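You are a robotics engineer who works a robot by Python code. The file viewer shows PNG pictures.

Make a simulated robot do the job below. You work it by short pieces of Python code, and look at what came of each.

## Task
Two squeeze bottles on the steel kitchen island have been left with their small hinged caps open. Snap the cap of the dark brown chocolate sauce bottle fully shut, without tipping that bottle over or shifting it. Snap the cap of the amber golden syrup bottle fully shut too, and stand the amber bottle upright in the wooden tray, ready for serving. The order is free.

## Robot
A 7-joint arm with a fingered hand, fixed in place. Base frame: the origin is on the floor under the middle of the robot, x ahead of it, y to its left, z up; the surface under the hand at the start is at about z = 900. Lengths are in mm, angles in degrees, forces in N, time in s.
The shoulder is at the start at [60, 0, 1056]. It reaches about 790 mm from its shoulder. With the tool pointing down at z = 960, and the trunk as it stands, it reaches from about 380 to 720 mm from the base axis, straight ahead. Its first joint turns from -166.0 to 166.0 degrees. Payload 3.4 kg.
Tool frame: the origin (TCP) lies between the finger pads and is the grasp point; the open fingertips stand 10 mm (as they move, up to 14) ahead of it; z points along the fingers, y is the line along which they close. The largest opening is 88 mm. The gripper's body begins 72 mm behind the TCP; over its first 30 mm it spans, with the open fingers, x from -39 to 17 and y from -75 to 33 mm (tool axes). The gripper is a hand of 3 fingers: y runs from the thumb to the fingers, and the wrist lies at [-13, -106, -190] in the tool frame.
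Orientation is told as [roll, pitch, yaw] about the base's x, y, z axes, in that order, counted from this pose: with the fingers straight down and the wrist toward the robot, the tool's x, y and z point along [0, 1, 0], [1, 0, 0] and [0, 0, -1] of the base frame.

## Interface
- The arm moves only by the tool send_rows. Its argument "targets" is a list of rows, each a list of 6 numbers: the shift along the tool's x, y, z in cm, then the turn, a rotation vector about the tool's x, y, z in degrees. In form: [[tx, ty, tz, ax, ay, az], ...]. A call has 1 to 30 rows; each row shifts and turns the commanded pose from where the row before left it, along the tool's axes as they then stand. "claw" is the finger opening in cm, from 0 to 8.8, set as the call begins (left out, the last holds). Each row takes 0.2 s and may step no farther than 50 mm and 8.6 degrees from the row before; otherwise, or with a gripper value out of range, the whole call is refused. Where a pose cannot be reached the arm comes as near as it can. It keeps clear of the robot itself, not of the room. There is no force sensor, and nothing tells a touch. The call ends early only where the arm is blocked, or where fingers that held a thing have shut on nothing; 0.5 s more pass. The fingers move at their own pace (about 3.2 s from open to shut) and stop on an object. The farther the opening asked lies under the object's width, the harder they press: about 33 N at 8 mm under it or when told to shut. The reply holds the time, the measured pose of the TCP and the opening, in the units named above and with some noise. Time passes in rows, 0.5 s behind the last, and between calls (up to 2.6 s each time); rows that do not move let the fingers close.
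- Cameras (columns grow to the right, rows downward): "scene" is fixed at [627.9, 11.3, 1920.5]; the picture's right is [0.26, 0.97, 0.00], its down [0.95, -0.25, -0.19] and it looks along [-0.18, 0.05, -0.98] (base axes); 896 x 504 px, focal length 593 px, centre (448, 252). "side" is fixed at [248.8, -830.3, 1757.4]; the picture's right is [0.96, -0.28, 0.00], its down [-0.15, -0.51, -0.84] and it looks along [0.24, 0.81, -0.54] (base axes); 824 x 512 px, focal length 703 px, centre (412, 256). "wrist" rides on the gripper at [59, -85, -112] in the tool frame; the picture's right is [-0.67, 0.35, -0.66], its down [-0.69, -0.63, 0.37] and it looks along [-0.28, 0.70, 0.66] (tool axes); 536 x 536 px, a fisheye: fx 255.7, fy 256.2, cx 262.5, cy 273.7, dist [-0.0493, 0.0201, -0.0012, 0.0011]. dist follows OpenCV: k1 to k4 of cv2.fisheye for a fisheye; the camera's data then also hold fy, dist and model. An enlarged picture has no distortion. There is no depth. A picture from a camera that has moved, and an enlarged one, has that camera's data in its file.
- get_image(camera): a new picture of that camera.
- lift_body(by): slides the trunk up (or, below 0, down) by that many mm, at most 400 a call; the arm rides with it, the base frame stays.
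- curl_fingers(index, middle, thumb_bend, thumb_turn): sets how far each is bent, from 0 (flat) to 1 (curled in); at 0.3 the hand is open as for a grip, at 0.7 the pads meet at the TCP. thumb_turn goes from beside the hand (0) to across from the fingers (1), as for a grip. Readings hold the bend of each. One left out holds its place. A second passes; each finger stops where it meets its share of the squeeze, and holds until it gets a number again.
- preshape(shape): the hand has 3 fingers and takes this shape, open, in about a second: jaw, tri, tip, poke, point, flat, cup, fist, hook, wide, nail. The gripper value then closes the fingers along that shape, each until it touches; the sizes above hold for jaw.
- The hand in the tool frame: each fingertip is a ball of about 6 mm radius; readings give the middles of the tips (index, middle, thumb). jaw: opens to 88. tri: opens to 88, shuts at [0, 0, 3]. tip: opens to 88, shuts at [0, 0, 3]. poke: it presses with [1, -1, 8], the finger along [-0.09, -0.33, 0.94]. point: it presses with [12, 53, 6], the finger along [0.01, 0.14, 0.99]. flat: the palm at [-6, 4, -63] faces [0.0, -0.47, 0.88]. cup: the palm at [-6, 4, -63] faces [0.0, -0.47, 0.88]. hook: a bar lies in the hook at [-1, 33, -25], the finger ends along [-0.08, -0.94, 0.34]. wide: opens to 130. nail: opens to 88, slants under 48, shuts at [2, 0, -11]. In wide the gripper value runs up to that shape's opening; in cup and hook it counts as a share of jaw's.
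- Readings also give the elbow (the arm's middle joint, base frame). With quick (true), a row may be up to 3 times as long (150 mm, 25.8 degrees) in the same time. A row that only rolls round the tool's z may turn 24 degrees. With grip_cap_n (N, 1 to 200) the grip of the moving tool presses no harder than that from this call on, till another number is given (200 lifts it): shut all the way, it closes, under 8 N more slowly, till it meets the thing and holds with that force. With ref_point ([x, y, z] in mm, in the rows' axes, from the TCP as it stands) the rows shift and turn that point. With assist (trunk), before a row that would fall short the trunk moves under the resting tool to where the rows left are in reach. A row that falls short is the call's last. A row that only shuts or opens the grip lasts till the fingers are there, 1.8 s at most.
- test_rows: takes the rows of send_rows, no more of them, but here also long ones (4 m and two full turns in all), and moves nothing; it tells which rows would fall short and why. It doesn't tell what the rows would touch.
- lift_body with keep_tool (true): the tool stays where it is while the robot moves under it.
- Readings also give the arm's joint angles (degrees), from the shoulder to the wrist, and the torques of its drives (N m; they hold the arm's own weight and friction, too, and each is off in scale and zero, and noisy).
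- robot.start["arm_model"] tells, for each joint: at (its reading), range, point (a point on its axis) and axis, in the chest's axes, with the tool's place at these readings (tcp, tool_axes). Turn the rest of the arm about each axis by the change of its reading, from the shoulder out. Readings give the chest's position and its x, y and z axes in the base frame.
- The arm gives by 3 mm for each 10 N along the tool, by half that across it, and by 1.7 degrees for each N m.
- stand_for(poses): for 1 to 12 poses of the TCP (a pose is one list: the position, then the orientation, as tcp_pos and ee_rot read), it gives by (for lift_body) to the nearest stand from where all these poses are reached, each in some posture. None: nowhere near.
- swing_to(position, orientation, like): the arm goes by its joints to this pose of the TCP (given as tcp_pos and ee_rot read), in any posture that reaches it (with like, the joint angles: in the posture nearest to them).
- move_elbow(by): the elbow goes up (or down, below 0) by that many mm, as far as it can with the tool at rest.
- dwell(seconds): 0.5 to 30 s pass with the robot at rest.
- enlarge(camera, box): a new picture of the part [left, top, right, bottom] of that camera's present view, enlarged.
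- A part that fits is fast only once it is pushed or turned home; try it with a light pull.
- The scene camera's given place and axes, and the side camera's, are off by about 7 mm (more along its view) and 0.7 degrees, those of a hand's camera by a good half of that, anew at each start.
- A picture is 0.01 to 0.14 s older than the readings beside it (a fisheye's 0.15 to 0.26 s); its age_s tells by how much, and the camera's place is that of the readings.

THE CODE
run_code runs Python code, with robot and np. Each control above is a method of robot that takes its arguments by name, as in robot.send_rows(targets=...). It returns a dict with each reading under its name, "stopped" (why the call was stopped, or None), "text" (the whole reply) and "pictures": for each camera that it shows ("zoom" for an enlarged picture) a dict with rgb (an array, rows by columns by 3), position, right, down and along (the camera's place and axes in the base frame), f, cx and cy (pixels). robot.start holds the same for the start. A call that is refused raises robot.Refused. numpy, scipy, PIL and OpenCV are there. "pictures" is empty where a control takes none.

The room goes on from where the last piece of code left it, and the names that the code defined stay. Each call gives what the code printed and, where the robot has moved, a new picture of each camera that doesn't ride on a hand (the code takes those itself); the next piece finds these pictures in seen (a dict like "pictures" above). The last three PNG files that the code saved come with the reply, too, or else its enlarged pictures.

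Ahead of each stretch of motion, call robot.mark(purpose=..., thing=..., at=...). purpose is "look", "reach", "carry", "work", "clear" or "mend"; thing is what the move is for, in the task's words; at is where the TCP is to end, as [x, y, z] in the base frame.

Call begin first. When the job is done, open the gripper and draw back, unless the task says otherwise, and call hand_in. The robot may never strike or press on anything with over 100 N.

Request:
begin()

```text
The code runs in /workdir/runs/start0.
t: 0.0
tcp_pos: [372.3, 155.1, 1253.7]
ee_rot: [0.0, -0.1, 0.0]
opening: 87.6
shape: jaw
bend: [0.3, 0.3, 0.3, 0.97]
fingertips: [[5.3, 49.3, 1.6], [-9.7, 49.9, 3.4], [-0.9, -49.6, 0.7]]
joint angles: [-23.8, -15.3, 7.7, 87.5, -17.0, 75.9, 31.2]
joint torques: [0.17, -3.2, -0.53, -4.36, -0.14, -0.41, -0.07]
elbow: [26.4, -9.0, 1315.9]
trunk travel left (down, up): [-529.0, 61.0]
chest position: [-0.4, 1.0, 1056.2]
chest axes: [[1.0, 0.0004, 0.0007], [-0.0004, 1.0, -0.0007], [-0.0007, 0.0007, 1.0]]
at 0 s; pictures: scene, side
```

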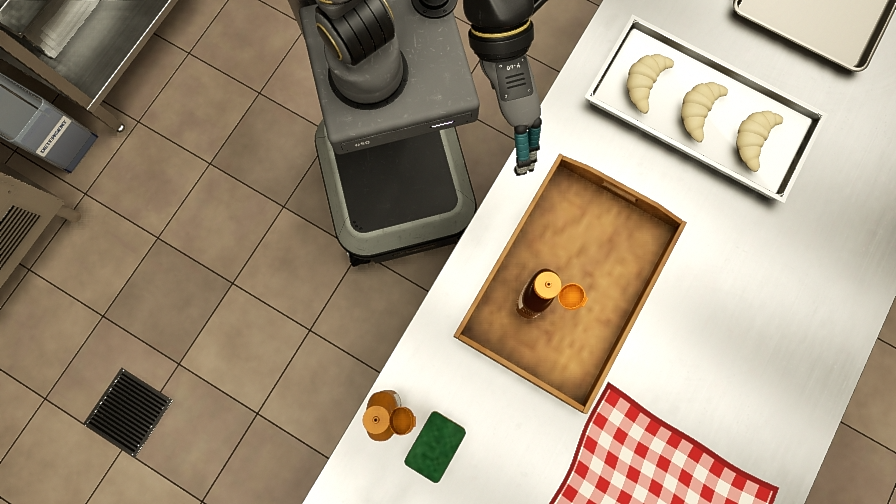

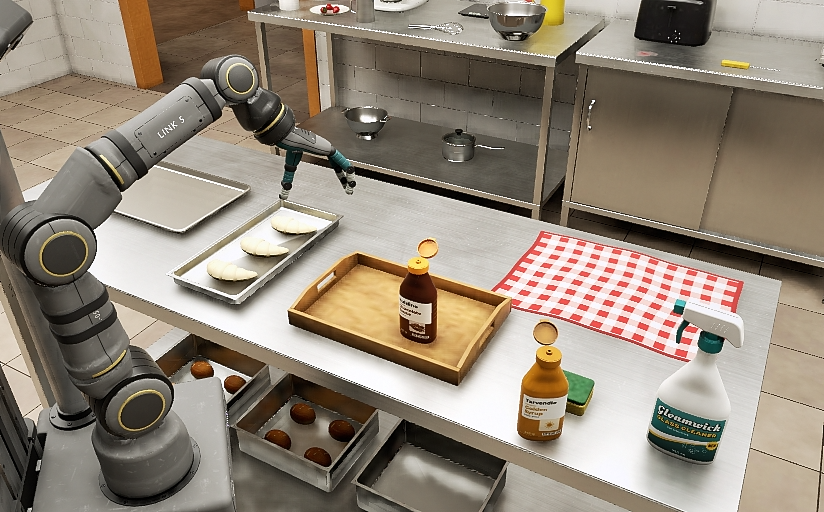

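```python
from PIL import Image
import json
print(robot.start.keys())
print(robot.start['arm_model'])
print(robot.start['text'])
def save(p,name):
    Image.fromarray(np.asarray(p['rgb']).astype('uint8')).save(name)
Z={}
def zoom(cam,box,name):
    r=robot.enlarge(camera=cam,box=box)
    p=r['pictures']['zoom']; Z[name]=p; save(p,name+'.png')
    print(name,{k:v for k,v in p.items() if k!='rgb'},p['rgb'].shape)
    return p
zoom('scene',[500,250,610,330],'sc_b')
zoom('scene',[345,375,455,455],'sc_a')
zoom('side',[360,225,480,355],'si_b')
```

```text
dict_keys(['stopped', 'text', 't', 'tcp_pos', 'ee_rot', 'opening', 'shape', 'bend', 'fingertips', 'joint angles', 'joint torques', 'elbow', 'trunk travel left (down, up)', 'chest position', 'chest axes', 'pictures', 'arm_model'])
{'at': [-23.76, -15.33, 7.68, 87.49, -16.95, 75.85, 31.19], 'range': [[-164.0, 164.0], [-84.0, 118.0], [-147.0, 147.0], [2.0, 147.0], [-164.0, 164.0], [-115.0, 115.0], [-172.0, 172.0]], 'point': [[60.6, -0.6, -153.2], [60.7, -0.7, 0.3], [41.9, -9.1, 75.7], [26.0, -11.3, 260.4], [97.0, 34.2, 323.2], [268.0, 140.3, 387.4], [310.1, 140.3, 331.5]], 'axis': [[-0.0007, 0.0007, -1.0], [-0.403, 0.9152, 0.0009], [-0.2414, -0.1072, 0.9645], [-0.5174, 0.8551, -0.0344], [0.8097, 0.5021, 0.3038], [-0.4141, 0.8556, -0.3105], [0.6012, 0.001, -0.7991]], 'slides': [False, False, False, False, False, False, False], 'tcp': [373.8, 153.2, 197.5], 'tool_axes': [[-0.0004, 1.0, 0.0009], [1.0, 0.0004, -0.0008], [-0.0008, 0.0009, -1.0]]}
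t: 0.0
tcp_pos: [372.3, 155.1, 1253.7]
ee_rot: [0.0, -0.1, 0.0]
opening: 87.6
shape: jaw
bend: [0.3, 0.3, 0.3, 0.97]
fingertips: [[5.3, 49.3, 1.6], [-9.7, 49.9, 3.4], [-0.9, -49.6, 0.7]]
joint angles: [-23.8, -15.3, 7.7, 87.5, -17.0, 75.9, 31.2]
joint torques: [0.17, -3.2, -0.53, -4.36, -0.14, -0.41, -0.07]
elbow: [26.4, -9.0, 1315.9]
trunk travel left (down, up): [-529.0, 61.0]
chest position: [-0.4, 1.0, 1056.2]
chest axes: [[1.0, 0.0004, 0.0007], [-0.0004, 1.0, -0.0007], [-0.0007, 0.0007, 1.0]]
sc_b {'position': array([ 627.9,   11.3, 1920.5]), 'right': array([0.2589, 0.9659, 0.    ]), 'down': array([ 0.9486, -0.2543, -0.1883]), 'along': array([-0.1818,  0.0487, -0.9821]), 'f': 3734.8, 'cx': -226.1, 'cy': 12.6, 'age_s': 0.049} (504, 896, 3)
sc_a {'position': array([ 627.9,   11.3, 1920.5]), 'right': array([0.2589, 0.9659, 0.    ]), 'down': array([ 0.9486, -0.2543, -0.1883]), 'along': array([-0.1818,  0.0487, -0.9821]), 'f': 3734.8, 'cx': 750.4, 'cy': -774.9, 'age_s': 0.051} (504, 896, 3)
si_b {'position': array([ 248.8, -830.3, 1757.4]), 'right': array([ 0.9593, -0.2825,  0.    ]), 'down': array([-0.1515, -0.5144, -0.8441]), 'along': array([ 0.2384,  0.8097, -0.5363]), 'f': 2770.1, 'cx': 380.5, 'cy': 122.1, 'age_s': 0.038} (512, 824, 3)
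at 5 s; pictures: sc_b.png, sc_a.png, si_b.png
```

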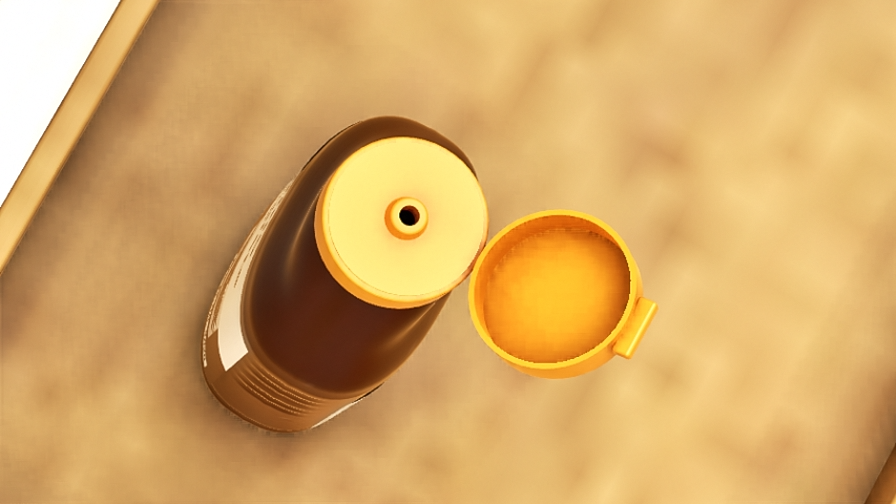

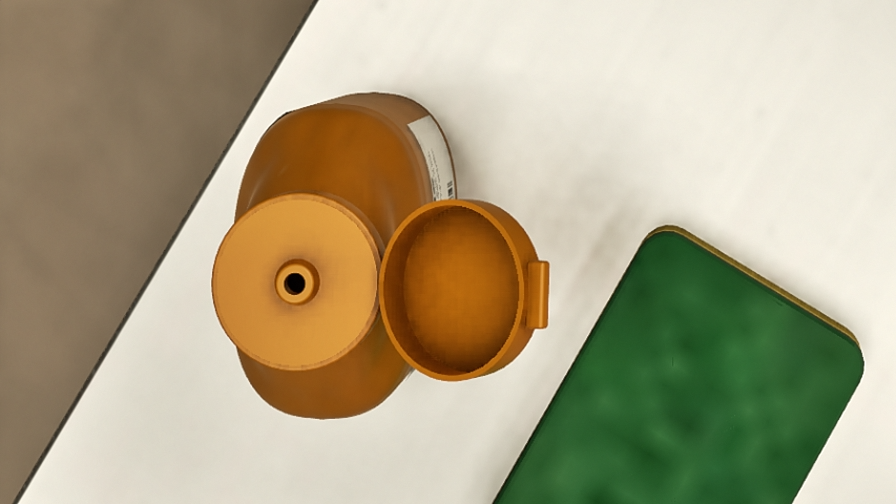

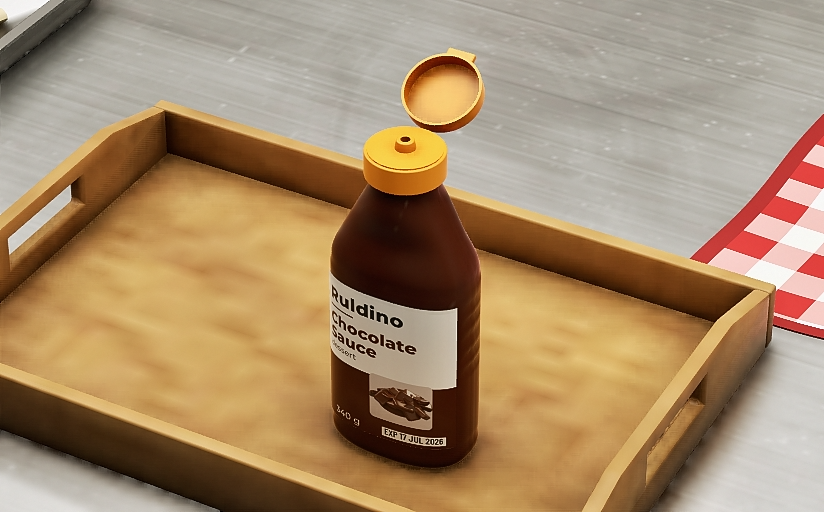

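```python
zoom('side',[480,310,610,450],'si_a')
zoom('side',[385,228,465,282],'si_bc')
zoom('side',[505,315,590,370],'si_ac')
```

```text
si_a {'position': array([ 248.8, -830.3, 1757.4]), 'right': array([ 0.9593, -0.2825,  0.    ]), 'down': array([-0.1515, -0.5144, -0.8441]), 'along': array([ 0.2384,  0.8097, -0.5363]), 'f': 2572.3, 'cx': -74.4, 'cy': -197.5, 'age_s': 0.023} (512, 824, 3)
si_bc {'position': array([ 248.8, -830.3, 1757.4]), 'right': array([ 0.9593, -0.2825,  0.    ]), 'down': array([-0.1515, -0.5144, -0.8441]), 'along': array([ 0.2384,  0.8097, -0.5363]), 'f': 6668.8, 'cx': 288.7, 'cy': 265.5, 'age_s': 0.048} (512, 824, 3)
si_ac {'position': array([ 248.8, -830.3, 1757.4]), 'right': array([ 0.9593, -0.2825,  0.    ]), 'down': array([-0.1515, -0.5144, -0.8441]), 'along': array([ 0.2384,  0.8097, -0.5363]), 'f': 6547.6, 'cx': -849.4, 'cy': -549.2, 'age_s': 0.02} (512, 824, 3)
at 10 s; pictures: si_a.png, si_bc.png, si_ac.png
```

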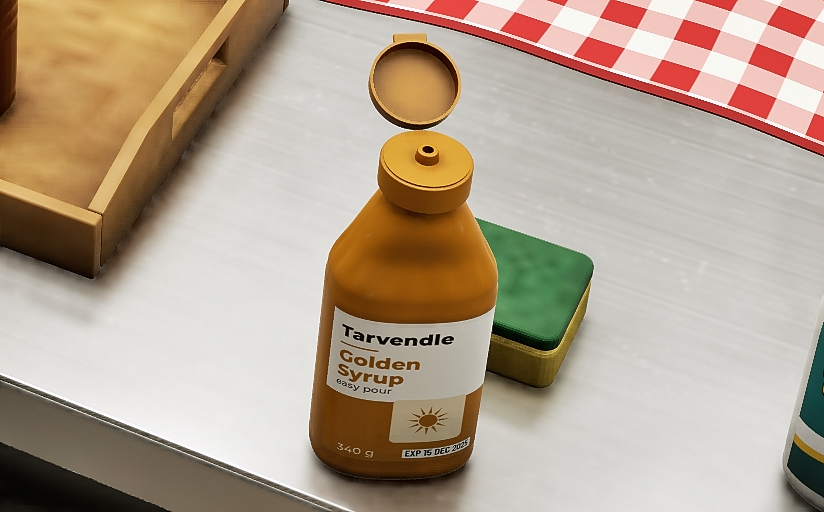

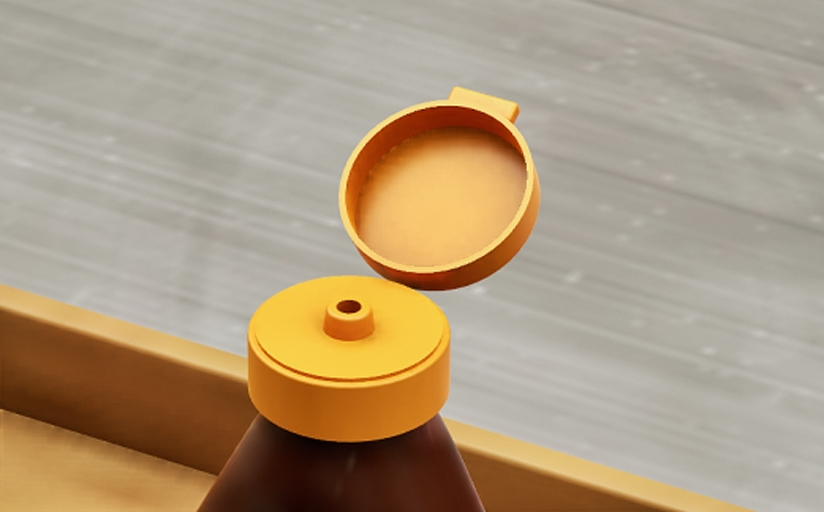

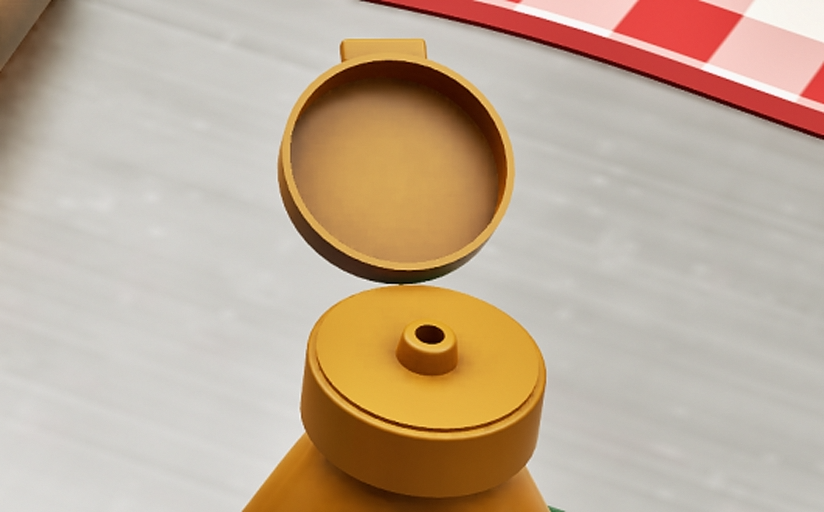

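```python
from scipy.spatial.transform import Rotation as Rot
import cv2
np.set_printoptions(precision=2,suppress=True)
def ray(p,u,v):
    if p.get('dist') is not None:
        K=np.array([[p['f'],0,p['cx']],[0,p['fy'],p['cy']],[0,0,1.]])
        x,y=cv2.fisheye.undistortPoints(np.array([[[u,v]]],float),K,np.array(p['dist'],float))[0,0]
    else:
        x=(u-p['cx'])/p['f'];y=(v-p['cy'])/p['f']
    d=np.array(p['right'])*x+np.array(p['down'])*y+np.array(p['along'])
    return np.array(p['position'],float),d/np.linalg.norm(d)
def tri(*rs):
    A=np.zeros((3,3));b=np.zeros(3)
    for o,d in rs:
        M=np.eye(3)-np.outer(d,d);A+=M;b+=M@o
    X=np.linalg.solve(A,b)
    return X,[round(float(np.linalg.norm(np.cross(X-o,d))),1) for o,d in rs]
def atz(r,z):
    o,d=r;return o+d*(z-o[2])/d[2]
def proj(p,X):
    X=np.array(X,float)-p['position']
    x,y,z=X@p['right'],X@p['down'],X@p['along']
    if p.get('dist') is not None:
        r=np.hypot(x,y);th=np.arctan2(r,z);k=p['dist']
        td=th*(1+k[0]*th**2+k[1]*th**4+k[2]*th**6+k[3]*th**8)
        return np.stack([p['cx']+p['f']*td*x/r,p['cy']+p['fy']*td*y/r],-1)
    return np.stack([p['cx']+p['f']*x/z,p['cy']+p['f']*y/z],-1)
print('brown nozzle',tri(ray(Z['sc_b'],409,215),ray(Z['si_bc'],349,306)))
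print('brown tab',tri(ray(Z['sc_b'],641,329),ray(Z['si_bc'],487,95)))
print('brown lid c',tri(ray(Z['sc_b'],554,288),ray(Z['si_bc'],436,186)))
print('amber nozzle',tri(ray(Z['sc_a'],294,283),ray(Z['si_ac'],430,334)))
print('amber tab',tri(ray(Z['sc_a'],545,294),ray(Z['si_ac'],383,41)))
print('amber lid c',tri(ray(Z['sc_a'],453,290),ray(Z['si_ac'],398,162)))
zoom('scene',[490,110,570,185],'sc_h0')
zoom('side',[260,130,380,210],'si_h0')
w=robot.get_image(camera='wrist')['pictures']['wrist'];Z['w0']=w;save(w,'w0.png');print({k:v for k,v in w.items() if k!='rgb'})
```

```text
brown nozzle (array([ 556.2 ,  179.67, 1078.02]), [1.8, 1.8])
brown tab (array([ 595.48,  218.33, 1095.41]), [1.9, 1.9])
brown lid c (array([ 581.13,  204.83, 1085.28]), [1.8, 1.8])
amber nozzle (array([ 675.16, -105.7 , 1070.4 ]), [2.1, 2.1])
amber tab (array([ 690.61,  -51.79, 1086.67]), [2.2, 2.2])
amber lid c (array([ 685.13,  -71.58, 1077.31]), [2.0, 2.0])
sc_h0 {'position': array([ 627.9,   11.3, 1920.5]), 'right': array([0.26, 0.97, 0.  ]), 'down': array([ 0.95, -0.25, -0.19]), 'along': array([-0.18,  0.05, -0.98]), 'f': 3983.8, 'cx': -103.0, 'cy': 954.2, 'age_s': 0.047} (504, 896, 3)
si_h0 {'position': array([ 248.8, -830.3, 1757.4]), 'right': array([ 0.96, -0.28,  0.  ]), 'down': array([-0.15, -0.51, -0.84]), 'along': array([ 0.24,  0.81, -0.54]), 'f': 4501.5, 'cx': 1000.8, 'cy': 806.4, 'age_s': 0.05} (512, 824, 3)
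{'position': array([ 287.5,  214.1, 1363.2]), 'right': array([ 0.35, -0.67,  0.66]), 'down': array([-0.63, -0.69, -0.37]), 'along': array([ 0.7 , -0.29, -0.66]), 'f': 255.7, 'cx': 262.5, 'cy': 273.7, 'fy': 256.2, 'dist': array([-0.05,  0.02, -0.  ,  0.  ]), 'model': 'fisheye', 'age_s': 0.215}
at 15 s; pictures: sc_h0.png, si_h0.png, w0.png
```

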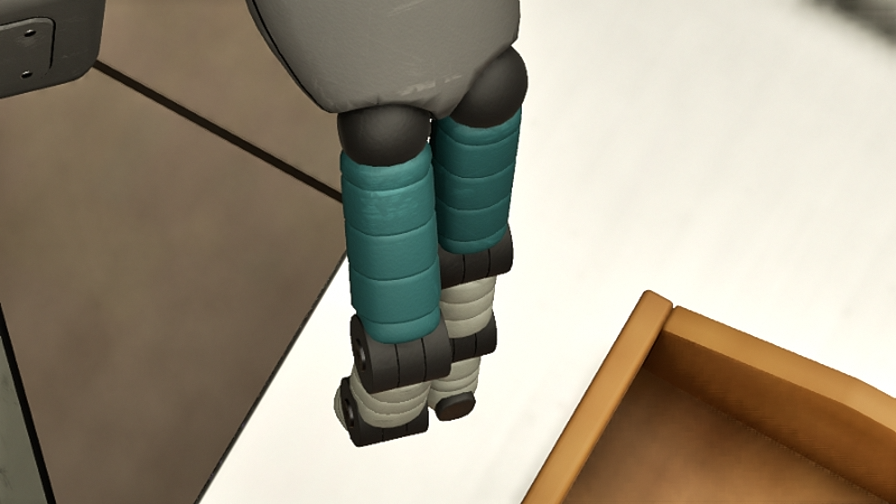

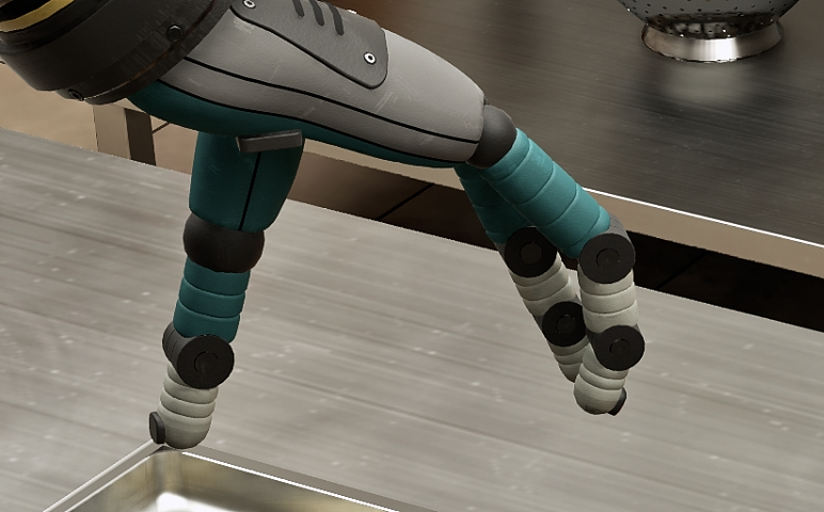

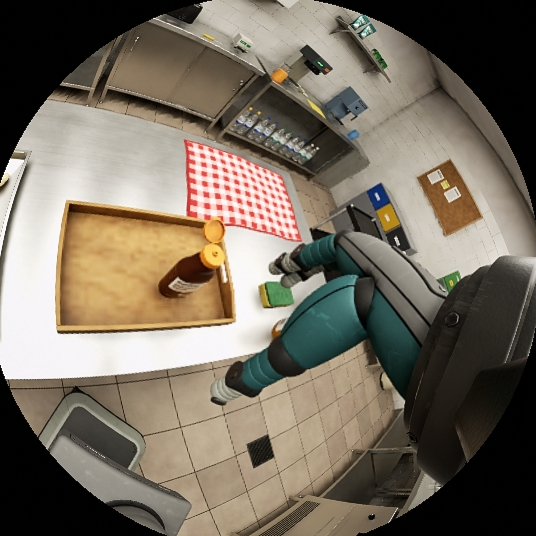

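```python
np.set_printoptions(precision=2,suppress=True)
R0=np.array([[0,1,0],[1,0,0],[0,0,-1.]]).T
def Rof(e): return Rot.from_euler('xyz',e,degrees=True).as_matrix()@R0
def eof(R): return Rot.from_matrix(R@R0.T).as_euler('xyz',degrees=True)
S=robot.start
def tips(S): return np.array(S['tcp_pos'])+np.array(S['fingertips'])@Rof(S['ee_rot']).T
T=tips(S);print(T)
for n in ['sc_h0','si_h0','w0']: print(n,proj(Z[n],T))
print(proj(Z['w0'],np.array([[556.2,179.67,1078.02],[581.13,204.83,1085.28]])))
zoom('wrist',[150,205,250,305],'w_b0')
zoom('wrist',[195,245,355,415],'w_h0')
zoom('scene',[430,140,720,430],'sc_tray')
```

```text
[[ 421.6   160.4  1252.19]
 [ 422.21  145.4  1250.39]
 [ 322.7   154.2  1252.91]]
sc_h0 [[ 411.83  341.86]
 [ 329.82  369.49]
 [ 224.38 -156.17]]
si_h0 [[539.86 364.68]
 [554.9  397.57]
 [141.3  425.71]]
w0 [[275.93 264.07]
 [287.75 278.78]
 [221.53 393.93]]
[[216.11 246.82]
 [215.09 224.72]]
w_b0 {'position': array([ 287.5,  214.1, 1363.2]), 'right': array([ 0.35, -0.67,  0.66]), 'down': array([-0.63, -0.69, -0.37]), 'along': array([ 0.7 , -0.29, -0.66]), 'f': 1212.6, 'cx': 595.1, 'cy': 368.5, 'age_s': 0.219} (536, 536, 3)
w_h0 {'position': array([ 287.5,  214.1, 1363.3]), 'right': array([ 0.35, -0.67,  0.66]), 'down': array([-0.63, -0.69, -0.37]), 'along': array([ 0.7 , -0.29, -0.66]), 'f': 683.9, 'cx': 224.3, 'cy': 81.1, 'age_s': 0.221} (536, 536, 3)
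sc_tray {'position': array([ 627.9,   11.3, 1920.5]), 'right': array([0.26, 0.97, 0.  ]), 'down': array([ 0.95, -0.25, -0.19]), 'along': array([-0.18,  0.05, -0.98]), 'f': 1030.3, 'cx': 227.3, 'cy': 194.6, 'age_s': 0.026} (504, 896, 3)
at 19 s; pictures: w_b0.png, w_h0.png, sc_tray.png
```

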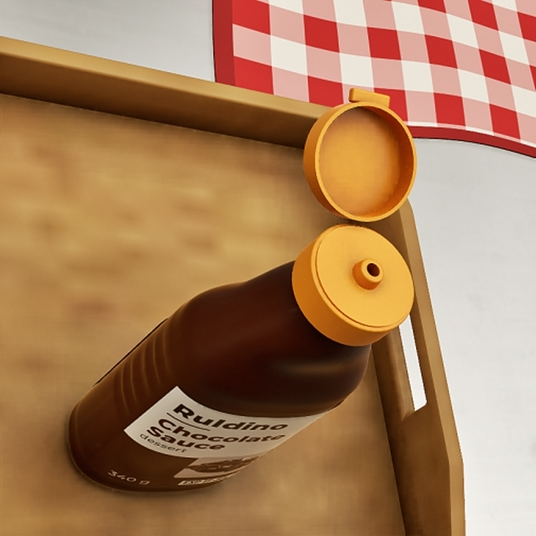

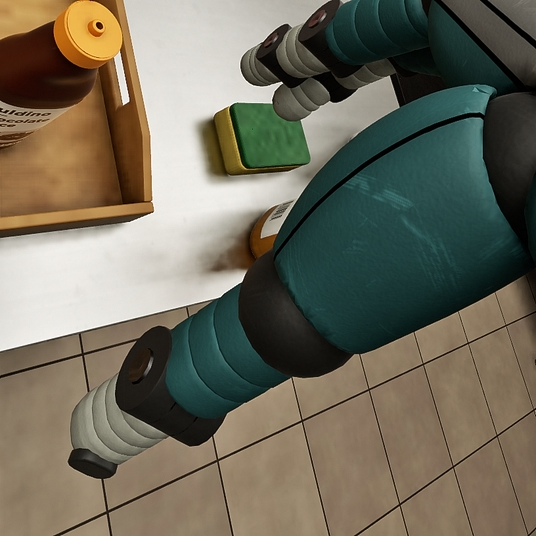

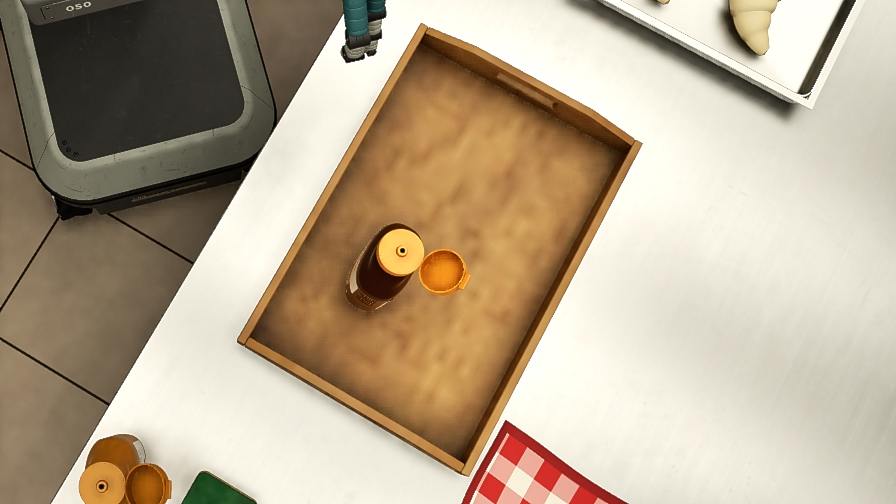

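```python
zoom('side',[275,235,525,390],'si_tray')
zoom('wrist',[45,170,245,370],'w_tray')
zoom('side',[480,220,760,394],'si_cloth')
```

```text
si_tray {'position': array([ 248.8, -830.3, 1757.4]), 'right': array([ 0.96, -0.28,  0.  ]), 'down': array([-0.15, -0.51, -0.84]), 'along': array([ 0.24,  0.81, -0.54]), 'f': 2318.3, 'cx': 451.6, 'cy': 69.8, 'age_s': 0.052} (512, 824, 3)
w_tray {'position': array([ 287.5,  214.1, 1363.2]), 'right': array([ 0.35, -0.67,  0.66]), 'down': array([-0.63, -0.69, -0.37]), 'along': array([ 0.7 , -0.29, -0.66]), 'f': 429.0, 'cx': 565.1, 'cy': 279.2, 'age_s': 0.226} (536, 536, 3)
si_cloth {'position': array([ 248.8, -830.3, 1757.4]), 'right': array([ 0.96, -0.28,  0.  ]), 'down': array([-0.15, -0.51, -0.84]), 'along': array([ 0.24,  0.81, -0.54]), 'f': 2069.6, 'cx': -200.0, 'cy': 105.9, 'age_s': 0.033} (512, 824, 3)
at 24 s; pictures: si_tray.png, w_tray.png, si_cloth.png
```

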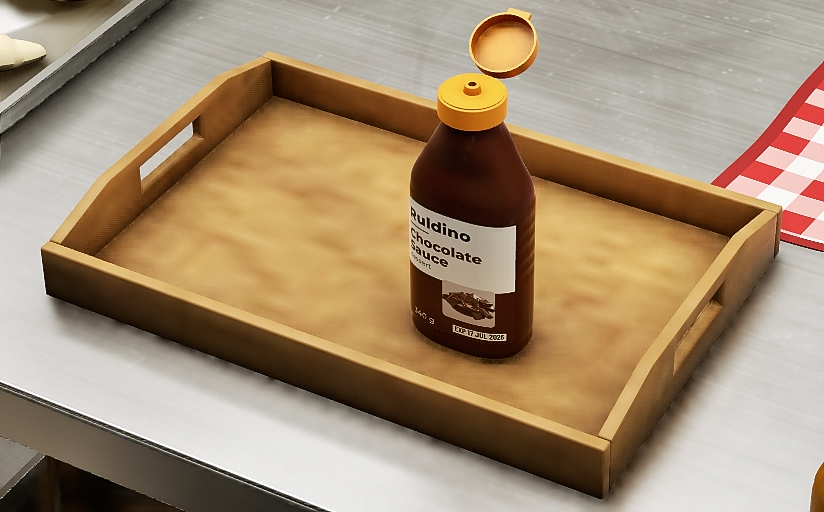

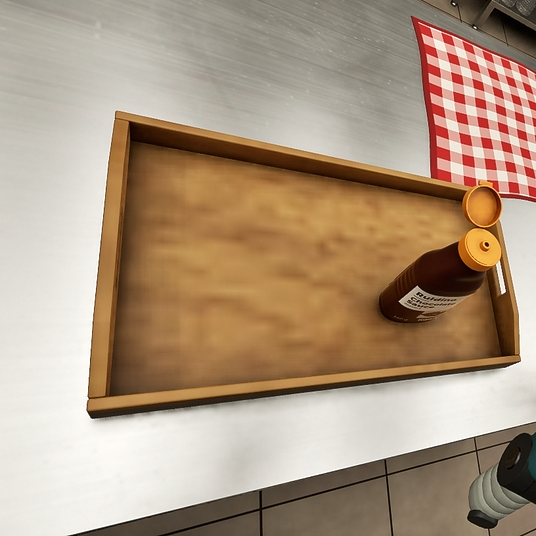

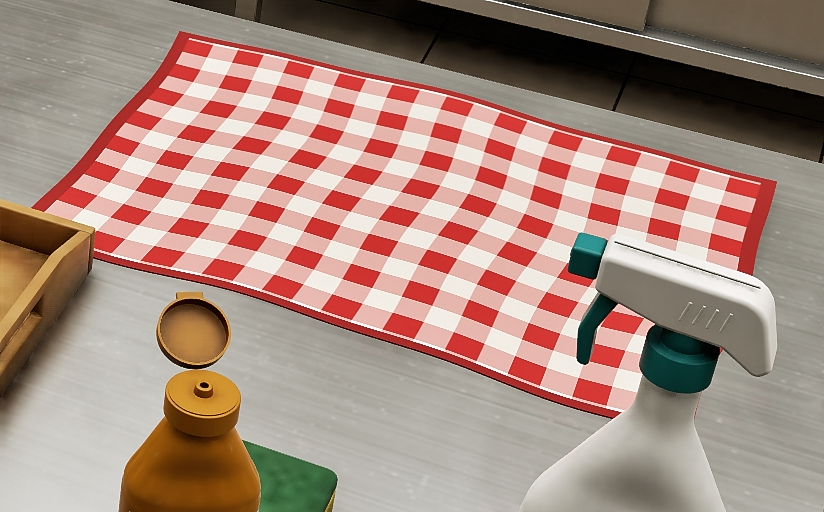

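```python
from scipy.optimize import least_squares
Z['sc_0']=robot.start['pictures']['scene'];Z['si_0']=robot.start['pictures']['side']
def camid(n): return 0 if n.startswith('sc') else 1 if n.startswith('si') else 2
CP=np.zeros((3,6))
def cor(n,cp=None):
    cp=CP if cp is None else cp
    p=dict(Z[n]);c=cp[camid(n)]
    M=np.array([p['right'],p['down'],p['along']],float).T
    U,_,Vt=np.linalg.svd(M);M=U@Vt
    p['position']=np.array(p['position'],float)+M@c[:3]
    M=M@Rot.from_rotvec(c[3:],degrees=True).as_matrix()
    p['right'],p['down'],p['along']=M.T
    return p
OBS={'bn':[('sc_b',409,215,1.5),('si_bc',349,306,2),('w_b0',373,269,1.5)],
'an':[('sc_a',294,283,1.5),('si_ac',430,334,2)],
'A':[('sc_tray',422,23,1.5),('si_tray',41,247,2.5),('w_tray',87,409,1.5)],
'B':[('sc_tray',642,143,1.5),('si_tray',267,52,2.5),('w_tray',116,111,1.5)],
'C':[('sc_tray',468,475,1.5),('si_tray',782,207,2.5)],
'D':[('sc_tray',237,343,1.5),('si_tray',605,449,2.5),('w_tray',520,361,1.5)],
'cl':[('sc_0',778,488,1),('si_cloth',180,31,2),('w_tray',411,16,1.5)]}
KN=[('si_h0',T[2],184,424,4),('si_h0',T[1],598,392,4),('sc_h0',T[0],446,385,8),('sc_h0',T[1],368,410,10),
('w_h0',T[0],259,66,4),('w_h0',T[1],291,103,4),('w_h0',T[2],102,436,8)]
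def BA():
    global CP,PT
    names=list(OBS)
    X0=[tri(*[ray(cor(n),u,v) for n,u,v,s in OBS[k]])[0] for k in names]
    def res(x):
        cp=x[:18].reshape(3,6);P=x[18:].reshape(-1,3);r=[]
        sg=np.array([[4,4,7,.45,.45,.45]]*2+[[2.3,2.3,4,.27,.27,.27]])
        r+=list((cp/sg).ravel())
        for k,X in zip(names,P):
            for n,u,v,s in OBS[k]: r+=list((proj(cor(n,cp),X)-[u,v])/s)
        for n,X,u,v,s in KN: r+=list((proj(cor(n,cp),X)-[u,v])/s)
        zs=[P[names.index(k)][2] for k in 'ABCD'];r+=list((zs-np.mean(zs))/0.7)
        return np.array(r)
    s=least_squares(res,np.r_[CP.ravel(),np.ravel(X0)])
    CP=s.x[:18].reshape(3,6);PT=dict(zip(names,s.x[18:].reshape(-1,3)))
    sd=np.sqrt(np.diag(np.linalg.inv(s.jac.T@s.jac)))[18:].reshape(-1,3)
    print(CP);print('res',s.fun[18:])
    for k,d in zip(names,sd):print(k,PT[k],d)
BA()
```

```text
[[-2.54 -2.51  1.58  0.3  -0.21 -0.41]
 [-4.1  -1.49  2.31 -0.1  -0.31 -0.11]
 [ 0.5  -2.2  -6.1   0.   -0.17 -0.1 ]]
res [-0.07  0.39 -0.26 -0.27 -0.17  0.25 -0.    0.   -0.    0.   -0.06  0.28
  0.92 -0.25 -0.37  0.48 -0.34 -0.06  0.51  0.28 -0.27 -0.25  0.04  0.32
 -0.37  0.16  0.47 -1.2   0.65  0.25  0.9  -0.26  0.39 -0.31 -0.01  0.44
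  0.59 -0.12 -0.32 -0.5  -0.4   0.57 -0.03 -0.65 -0.46 -0.31  0.03 -0.4
 -0.25 -0.17  0.71 -0.74  0.03  0.08  0.06 -0.17]
bn [ 545.59  176.71 1080.81] [1.11 1.   1.39]
an [ 665.76 -106.15 1073.63] [1.79 1.84 1.88]
A [316.72 288.94 938.78] [1.31 1.76 2.49]
B [489.08 461.49 938.81] [1.65 2.65 2.53]
C [747.65 204.28 938.79] [2.48 2.18 2.53]
D [575.81  30.18 938.64] [1.78 1.7  2.46]
cl [939.69 475.53 907.52] [3.93 3.7  4.3 ]
at 24 s; pictures: none, as the robot has not moved
```

```python
from scipy.ndimage import map_coordinates,gaussian_filter
from PIL import ImageDraw
def circ(c,a,b,r,n=72):
    t=np.linspace(0,2*np.pi,n,endpoint=False);return c+r*(np.outer(np.cos(t),a)+np.outer(np.sin(t),b))
ez=np.array([0,0,1.])
def lidframe(phi,al):
    u=np.array([np.cos(np.radians(phi)),np.sin(np.radians(phi)),0]);h=np.cross(ez,u)
    a=np.radians(al) # opening angle, 0 shut
    d=-np.cos(a)*u+np.sin(a)*ez; n=np.sin(a)*u+np.cos(a)*ez
    return u,h,d,n
def overlay(n,curves,out,pts=()):
    im=Image.fromarray(np.asarray(Z[n]['rgb']).astype('uint8'));dr=ImageDraw.Draw(im);p=cor(n)
    for c in curves:
        for u,v in proj(p,c): dr.ellipse([u-1,v-1,u+1,v+1],fill=(0,80,255))
    for X in pts:
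        u,v=proj(p,X);dr.line([u-5,v,u+5,v],fill=(255,0,255));dr.line([u,v-5,u,v+5],fill=(255,0,255))
    if out: im.save(out)
    return im
def T3(*o): return tri(*[ray(cor(n),u,v) for n,u,v in o])
print(T3(('sc_b',555,288.5),('si_bc',436,186),('w_b0',366,161)))
print(T3(('sc_b',641,329),('si_bc',487,95),('w_b0',371,92)))
print(T3(('sc_a',453,290),('si_ac',398,162)))
print(T3(('sc_a',545,294),('si_ac',383,41)))
def fitlid(pts,c0,phi,al):
    def res(x):
        u,h,d,n=lidframe(x[3],x[4]);r=[]
        for nm,ps in pts.items():
            q=proj(cor(nm),circ(x[:3],h,d,x[5],1440))
            cc=q.mean(0)
            for p in ps:
                dd=np.linalg.norm(q-p,axis=1);i=dd.argmin();t=q[(i+1)%1440]-q[i-1];t/=np.linalg.norm(t)
                r.append(t[0]*(p[1]-q[i,1])-t[1]*(p[0]-q[i,0]))
        return r
    s=least_squares(res,np.r_[c0,phi,al,19],diff_step=1e-5);return s.x,np.std(s.fun)
xb,e=fitlid({'si_bc':[(339,200),(445,100),(533,170),(420,273),(370,131),(355,245)],'sc_b':[(468,290),(556,209),(642,288),(550,368),(495,234),(490,345)],'w_b0':[(315,160),(417,165),(362,101),(368,221)]},[571,202,1088],44,153);print(xb,e)
xa,e=fitlid({'si_ac':[(282,160),(514,168),(390,54),(405,270)],'sc_a':[(379,290),(527,292),(452,199),(452,381)]},[676,-72,1080],74,153);print(xa,e)
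def model(x,nz):
    u,h,d,n=lidframe(x[3],x[4])
    return [circ(x[:3],h,d,x[5]),circ(x[:3]+8*n,h,d,x[5]),circ(nz-[0,0,5.5],u,h,17.8),circ(nz-[0,0,7],u,h,x[5]),circ(nz-[0,0,21],u,h,x[5])]
overlay('si_bc',model(xb,PT['bn']),'o1.png');overlay('si_ac',model(xa,PT['an']),'o2.png');overlay('w_b0',model(xb,PT['bn']),'o3.png')
```

```text
(array([ 570.29,  201.78, 1087.98]), [0.4, 0.1, 0.3])
(array([ 584.44,  215.63, 1097.54]), [0.2, 0.3, 0.2])
(array([ 675.47,  -72.15, 1080.4 ]), [0.1, 0.1])
(array([ 680.83,  -52.43, 1089.63]), [0.1, 0.1])
[ 570.11  201.61 1088.23   42.47  151.14   19.16] 1.545228251197066
[ 675.33  -72.28 1080.72   77.56  151.34   19.1 ] 0.20762559324854513
at 24 s; pictures: o1.png, o2.png, o3.png
```

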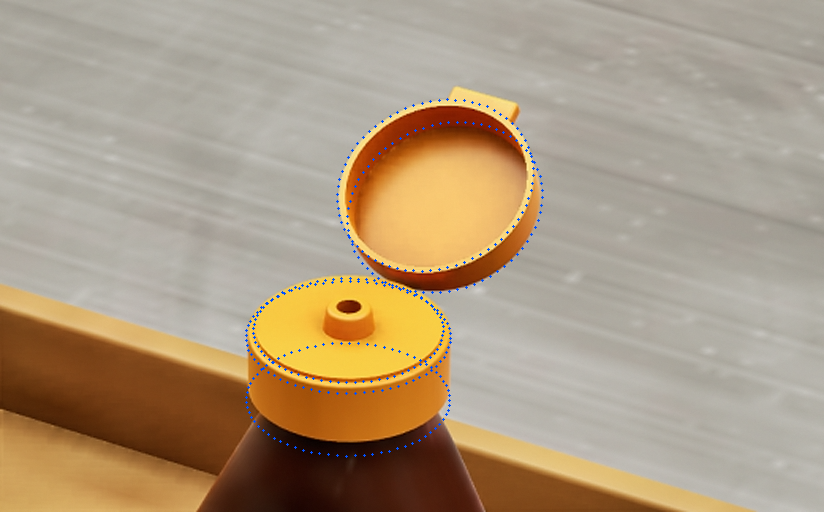

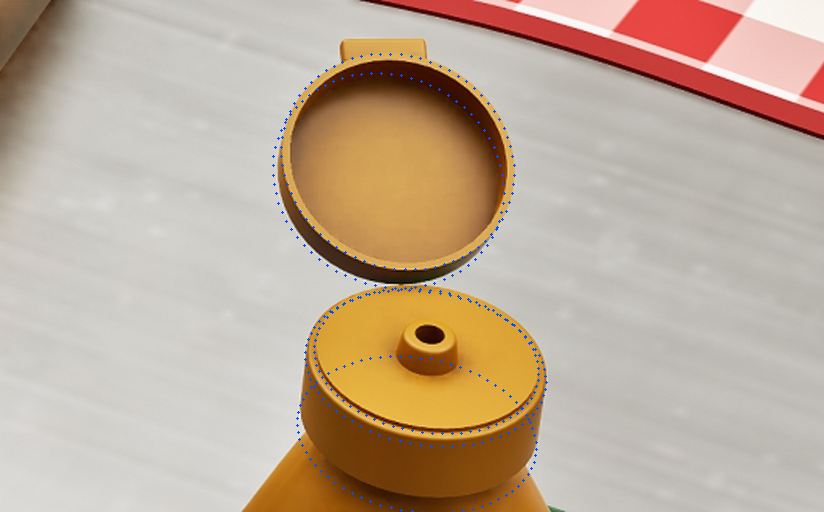

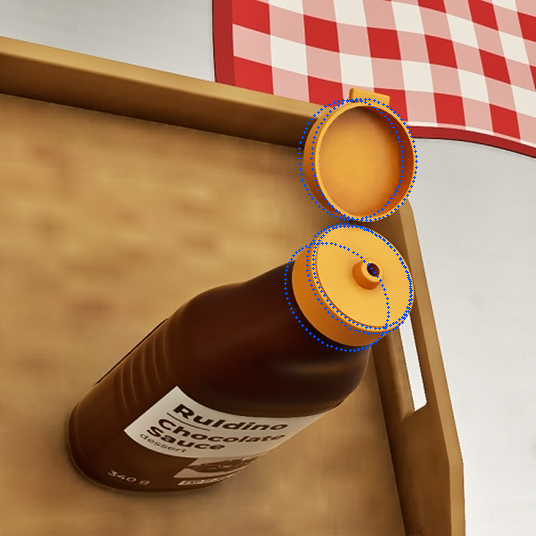

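```python
from scipy.interpolate import CubicSpline,PchipInterpolator
from scipy.spatial.transform import Slerp
print('spray base',atz(ray(cor('si_0'),683,440),903), 'nozzle z1130/1160',atz(ray(cor('si_cloth'),572,255),1130),atz(ray(cor('si_cloth'),572,255),1160))
print('tray bottom corner D', [ (z,proj(cor('si_tray'),[*PT['D'][:2],z])) for z in (900,903,906)])
print('tray floor B', [ (z,proj(cor('si_tray'),[PT['B'][0],PT['B'][1]-11,z])) for z in (905,908,911)])
e1=PT['A']-PT['D'];e1[2]=0;e1/=np.linalg.norm(e1);e2=np.array([e1[1],-e1[0],0])
def tray(a,b,z): return np.array([*(PT['D']+a*e1+b*e2)[:2],z])
cmdP=np.array(S['tcp_pos'],float);cmdR=Rof([0,0,0])
def mkrows(poses,P=None,R=None):
    P=cmdP.copy() if P is None else P;R=cmdR.copy() if R is None else R;rows=[]
    for p,r in poses:
        rows.append([*(R.T@(p-P)/10),*Rot.from_matrix(R.T@r).as_rotvec(degrees=True)]);P,R=p,r
    return [[float(x) for x in r] for r in rows]
an=PT['an'];bn=PT['bn']
pl=[([an[0],an[1],1115],[0,0,-16]),([an[0],an[1],1067],[0,0,-16]),([an[0]-10,an[1]+10,1130],[0,0,-16]),(tray(125,-10,1140),[0,0,-35]),(tray(250,100,1130),[0,0,-45]),(tray(250,100,1072),[0,0,-45]),
(tray(250,100,1130),[0,0,-45]),(tray(250,170,1130),[0,15,45]),(tray(250,170,1085),[0,15,45]),(tray(250,90,1085),[0,0,45]),(tray(125,155,1130),[0,15,45]),(tray(125,155,1085),[0,15,45]),(tray(125,75,1085),[0,0,45])]
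print(robot.test_rows(targets=mkrows([(np.array(p,float),Rof(e)) for p,e in pl]))['text'])
print(robot.stand_for(poses=[[*map(float,p),*e] for p,e in pl[:12]])['text'])
print(Rof([0,15,45]))
```

```text
spray base [ 880.52 -186.32  903.  ] nozzle z1130/1160 [ 853.72 -124.89 1130.  ] [ 824.65 -158.44 1160.  ]
tray bottom corner D [(900, array([604.12, 504.51])), (903, array([604.31, 500.31])), (906, array([604.51, 496.11]))]
tray floor B [(905, array([274.  , 103.94])), (908, array([273.81, 100.19])), (911, array([273.62,  96.43]))]
would fall short: row 8, 11, 12 (row 8: the arm is stretched; short by 7.0 mm and 8.0 degrees; another posture of the arm reaches the last pose; with assist the robot looks for a place from which the rows are in reach)
fingertips at the last pose, as now bent (base frame): [[572.0, 209.0, 1083.0], [583.0, 200.0, 1082.0], [506.0, 135.0, 1084.0]]
by: None
[[-0.71  0.68 -0.18]
 [ 0.71  0.68 -0.18]
 [ 0.   -0.26 -0.97]]
at 28 s; pictures: scene, side
```

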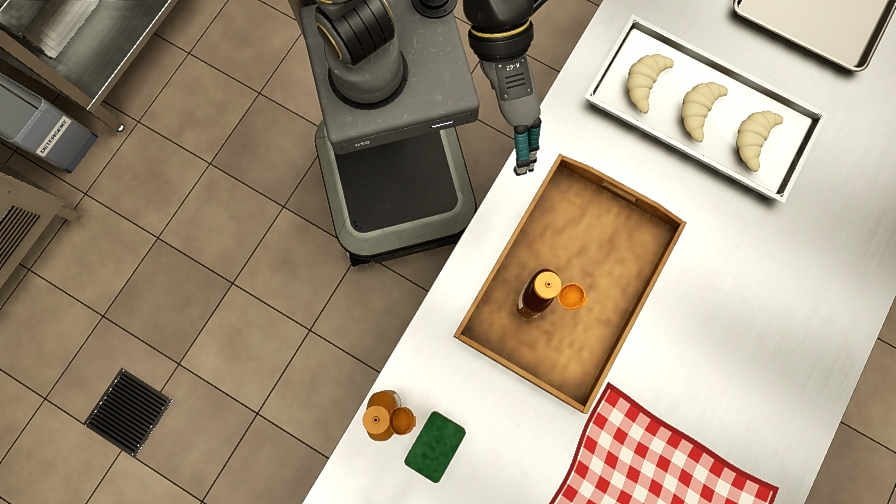

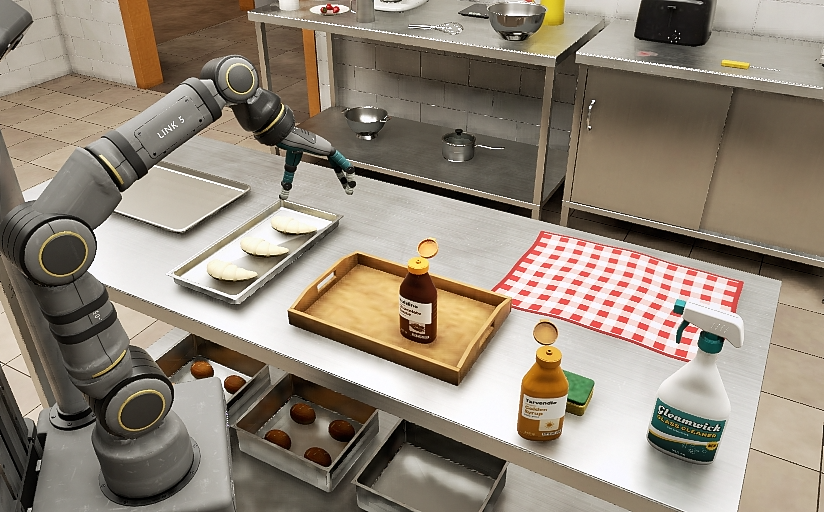

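```python
AM=robot.start['arm_model']
def fk(q,cz=1056.2):
    R=np.eye(3);t=np.zeros(3);pts=[]
    for qi,a,p,ax in zip(q,AM['at'],AM['point'],AM['axis']):
        p=np.array(p);ax=np.array(ax)/np.linalg.norm(ax);pts.append(R@p+t)
        r=Rot.from_rotvec(ax*np.radians(qi-a)).as_matrix()
        t=t+R@(p-r@p);R=R@r
    o=np.array([-0.4,1,cz])
    return R@np.array(AM['tcp'])+t+o,R@np.array(AM['tool_axes']).T,np.array(pts)+o
def ik(P,R,cz=1056.2,q0=None):
    q0=np.array(AM['at'] if q0 is None else q0,float);rg=np.array(AM['range'])
    def f(q):
        p,r,_=fk(q,cz);return np.r_[p-P,5*Rot.from_matrix(r@R.T).as_rotvec(degrees=True),0.01*(q-q0)]
    s=least_squares(f,q0,bounds=(rg[:,0],rg[:,1]));return s.x,np.linalg.norm(s.fun[:6])
for cz in (1056,1110):
  for pit in (0,5,10,15):
    for nm,P in [('brown lo',tray(125,148,1082)),('brown hi',tray(125,150,1120)),('amber lo',tray(250,155,1082))]:
        print(cz,pit,nm,*ik(P,Rof([0,pit,45]),cz))
for pit in (0,5,8,10):
    pl2=pl[:7]+[(tray(250,155,1120),[0,pit,45]),(tray(250,155,1085),[0,pit,45]),(tray(250,90,1085),[0,0,45]),(tray(125,150,1120),[0,pit,45]),(tray(125,150,1085),[0,pit,45]),(tray(125,75,1085),[0,0,45])]
    print(pit,robot.test_rows(targets=mkrows([(np.array(p,float),Rof(e)) for p,e in pl2]))['text'].split('\n')[0])
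```

```text
1056 0 brown lo [ -2.62  35.78  24.68  58.78   1.58  54.05 -26.82] 0.003343141086741154
1056 0 brown hi [ -5.4   37.76  23.35  48.08   0.8   62.24 -25.27] 0.004710509932365343
1056 0 amber lo [-15.19  24.73  22.49  74.65  -2.68  45.84 -11.  ] 0.0025092529185251917
1056 5 brown lo [ -6.82  40.74  22.4   48.7   -1.88  63.06 -24.26] 0.004946073645978544
1056 5 brown hi [-10.35  45.39  21.4   33.17  -3.13  73.42 -23.22] 0.011982770555402648
1056 5 amber lo [-18.02  28.93  21.15  66.84  -5.22  54.27  -9.27] 0.0024452085201392463
1056 10 brown lo [-11.46  48.18  20.38  34.28  -5.06  74.01 -22.71] 0.011744178493293582
1056 10 brown hi [-16.1   55.27  16.88  13.83  -3.98  85.74 -22.87] 7.243971286777545
1056 10 amber lo [-20.86  33.94  20.    57.79  -7.35  63.13  -8.2 ] 0.003521105598636269
1056 15 brown lo [-17.05  58.75  16.14  13.84  -5.76  86.87 -22.75] 6.437182967907569
1056 15 brown hi [-17.82  55.21  10.77  13.8   -0.6   88.48 -22.7 ] 20.97233601836685
1056 15 amber lo [-23.98  40.2   18.77  46.58  -9.16  72.84  -7.77] 0.006320737815616102
1110 0 brown lo [  0.58  36.88  27.69  68.11   0.06  44.58 -27.78] 0.003420368271666438
1110 0 brown hi [ -1.98  36.3   25.41  61.16   1.11  51.35 -27.02] 0.0032846342876565937
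1110 0 amber lo [-12.68  26.69  25.03  82.52  -5.12  36.64 -10.18] 0.002984225150965467
1110 5 brown lo [ -4.    40.29  24.19  60.13  -2.4   52.73 -25.18] 0.0033937467072368286
1110 5 brown hi [ -6.24  40.82  22.82  51.72  -2.06  60.11 -24.44] 0.004360729945927914
1110 5 amber lo [-16.07  30.    22.65  75.66  -6.69  44.81  -8.78] 0.0023633301976141844
1110 10 brown lo [ -8.1   45.    21.66  50.42  -4.87  61.64 -23.22] 0.004954318198026292
1110 10 brown hi [-10.6   47.29  20.7   39.03  -5.    70.31 -22.78] 0.008790306953641665
1110 10 amber lo [-18.98  34.01  20.97  67.98  -8.2   53.21  -7.77] 0.0024755222313327533
1110 15 brown lo [-12.35  51.87  19.5   37.05  -7.17  72.13 -22.12] 0.010438848426644439
1110 15 brown hi [-17.01  60.31  17.26  13.91  -6.94  85.74 -22.78] 2.7116507735931403
1110 15 amber lo [-21.77  38.83  19.59  59.13  -9.55  61.99  -7.2 ] 0.0035645474810471695
0 every row is in reach
5 every row is in reach
8 every row is in reach
10 would fall short: row 11 (row 11: the arm is stretched; short by 9.0 mm and 1.0 degrees; another posture of the arm reaches the last pose; with assist the robot looks for a place from which the rows are in reach)
at 33 s; pictures: scene, side
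```

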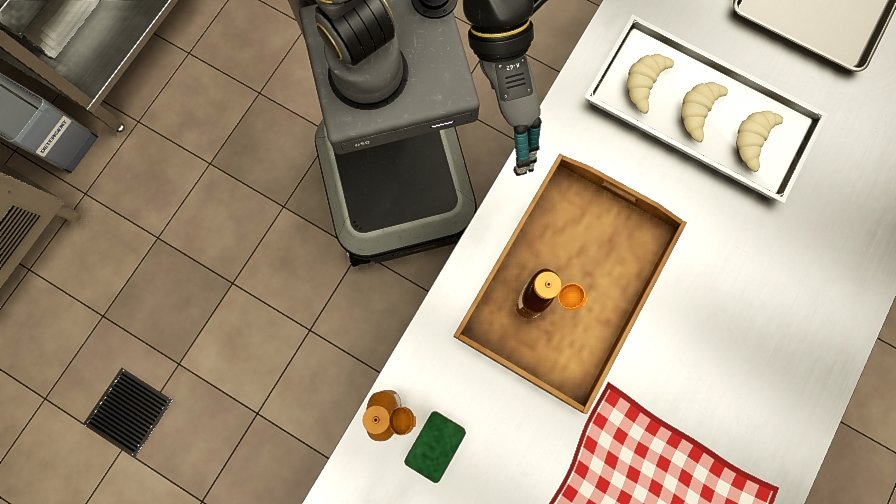

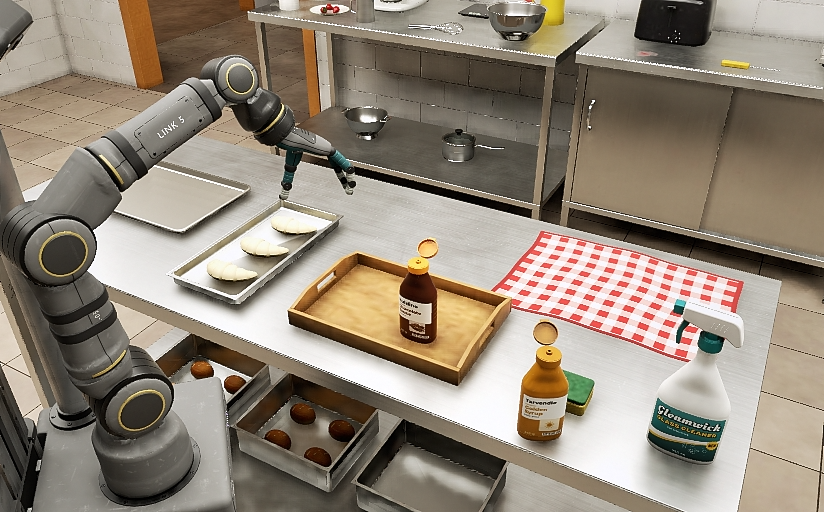

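```python
def path(wps,n=None,vmax=38,wmax=7.5):
    Ps=np.array([cmdP]+[np.array(p,float) for p,_ in wps]);Rs=[cmdR]+[Rof(e) for _,e in wps]
    E=np.array([eof(r) for r in Rs])
    d=np.maximum(np.linalg.norm(np.diff(Ps,axis=0),axis=1)/vmax,np.linalg.norm(np.diff(E,axis=0),axis=1)/wmax)+1e-6
    s=np.r_[0,np.cumsum(d)]
    n=n or int(np.ceil(s[-1]*1.5))+1
    t=np.linspace(0,1,n+1)[1:];t=(3*t**2-2*t**3)*0.8+0.2*t
    fp=PchipInterpolator(s,Ps);fe=PchipInterpolator(s,E)
    return [(fp(x*s[-1]),Rof(fe(x*s[-1]))) for x in t]
def go(poses,claw=None,**kw):
    global cmdP,cmdR,S
    rows=mkrows(poses);a=np.array(rows)
    assert np.linalg.norm(a[:,:3],axis=1).max()<5 and np.linalg.norm(a[:,3:],axis=1).max()<8.6,(np.linalg.norm(a[:,:3],axis=1).max(),np.linalg.norm(a[:,3:],axis=1).max())
    assert len(rows)<=30,len(rows)
    if claw is not None: kw['claw']=claw
    S=robot.send_rows(targets=rows,**kw)
    cmdP,cmdR=np.array(poses[-1][0],float),poses[-1][1]
    print(len(rows),'rows; cmd',cmdP,eof(cmdR),'stopped',S['stopped']);print(S['text'])
    return S
def zoomat(cam,X,half,name):
    if cam=='wrist':
        Z['w_cur']=robot.get_image(camera='wrist')['pictures']['wrist'];n='w_cur'
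    else: n={'scene':'sc_0','side':'si_0'}[cam]
    u,v=proj(cor(n),X);H,W=Z[n]['rgb'].shape[:2];hw=half*W/H
    u=min(max(u,hw),W-hw);v=min(max(v,half),H-half)
    r=robot.enlarge(camera=cam,box=[int(u-hw),int(v-half),int(u+hw),int(v+half)])
    Z[name]=r['pictures']['zoom'];return Z[name]
tgt=[an[0],an[1]+1.5,1100]
robot.mark(purpose='reach',thing='amber golden syrup bottle',at=[float(an[0]),float(an[1]),1067.])
go(path([([600,-55,1165],[0,0,-13]),(tgt,[0,0,-16])]),claw=6.0)
T=tips(S);print(T)
for cam,n,h in [('scene','sc_1',45),('side','si_1',45),('wrist','w_1',100)]:
    zoomat(cam,an+[0,0,10],h,n);overlay(n,[],n+'.png',pts=[*T,an]);print(n,proj(cor(n),np.array([*T,an])))
```

```text
18 rows; cmd [ 665.76 -104.65 1100.  ] [  0.   0. -16.] stopped None
t: 38.1
tcp_pos: [665.6, -104.7, 1099.8]
ee_rot: [-0.2, -0.2, -16.0]
opening: 61.6
shape: jaw
bend: [0.43, 0.43, 0.42, 0.99]
fingertips: [[4.8, 35.5, 3.9], [-8.8, 36.1, 4.0], [0.4, -36.7, 3.0]]
joint angles: [4.9, 43.3, -12.1, 41.0, 6.0, 59.1, 3.5]
joint torques: [0.63, -11.24, -0.69, -4.91, 0.13, -0.36, -0.11]
elbow: [262.0, -24.2, 1221.5]
joints allow a turn about the tool's z of: [30.0, -30.0]
trunk travel left (down, up): [-529.0, 61.0]
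chest position: [-0.6, 1.1, 1055.6]
chest axes: [[1.0, 0.0, -0.0001], [0.0, 1.0, -0.0004], [0.0001, 0.0004, 1.0]]
[[ 701.06 -109.89 1096.01]
 [ 697.89 -123.13 1095.96]
 [ 630.44  -94.21 1096.67]]
sc_1 [[463.83 412.78]
 [406.5  413.88]
 [459.74 100.05]
 [456.7  251.58]]
si_1 [[550.65 207.63]
 [563.27 241.22]
 [276.36 216.94]
 [411.61 289.35]]
w_1 [[341.22 126.77]
 [368.   152.68]
 [253.36 330.99]
 [269.92 234.58]]
at 41 s; pictures: scene, side, sc_1.png, si_1.png, w_1.png
```

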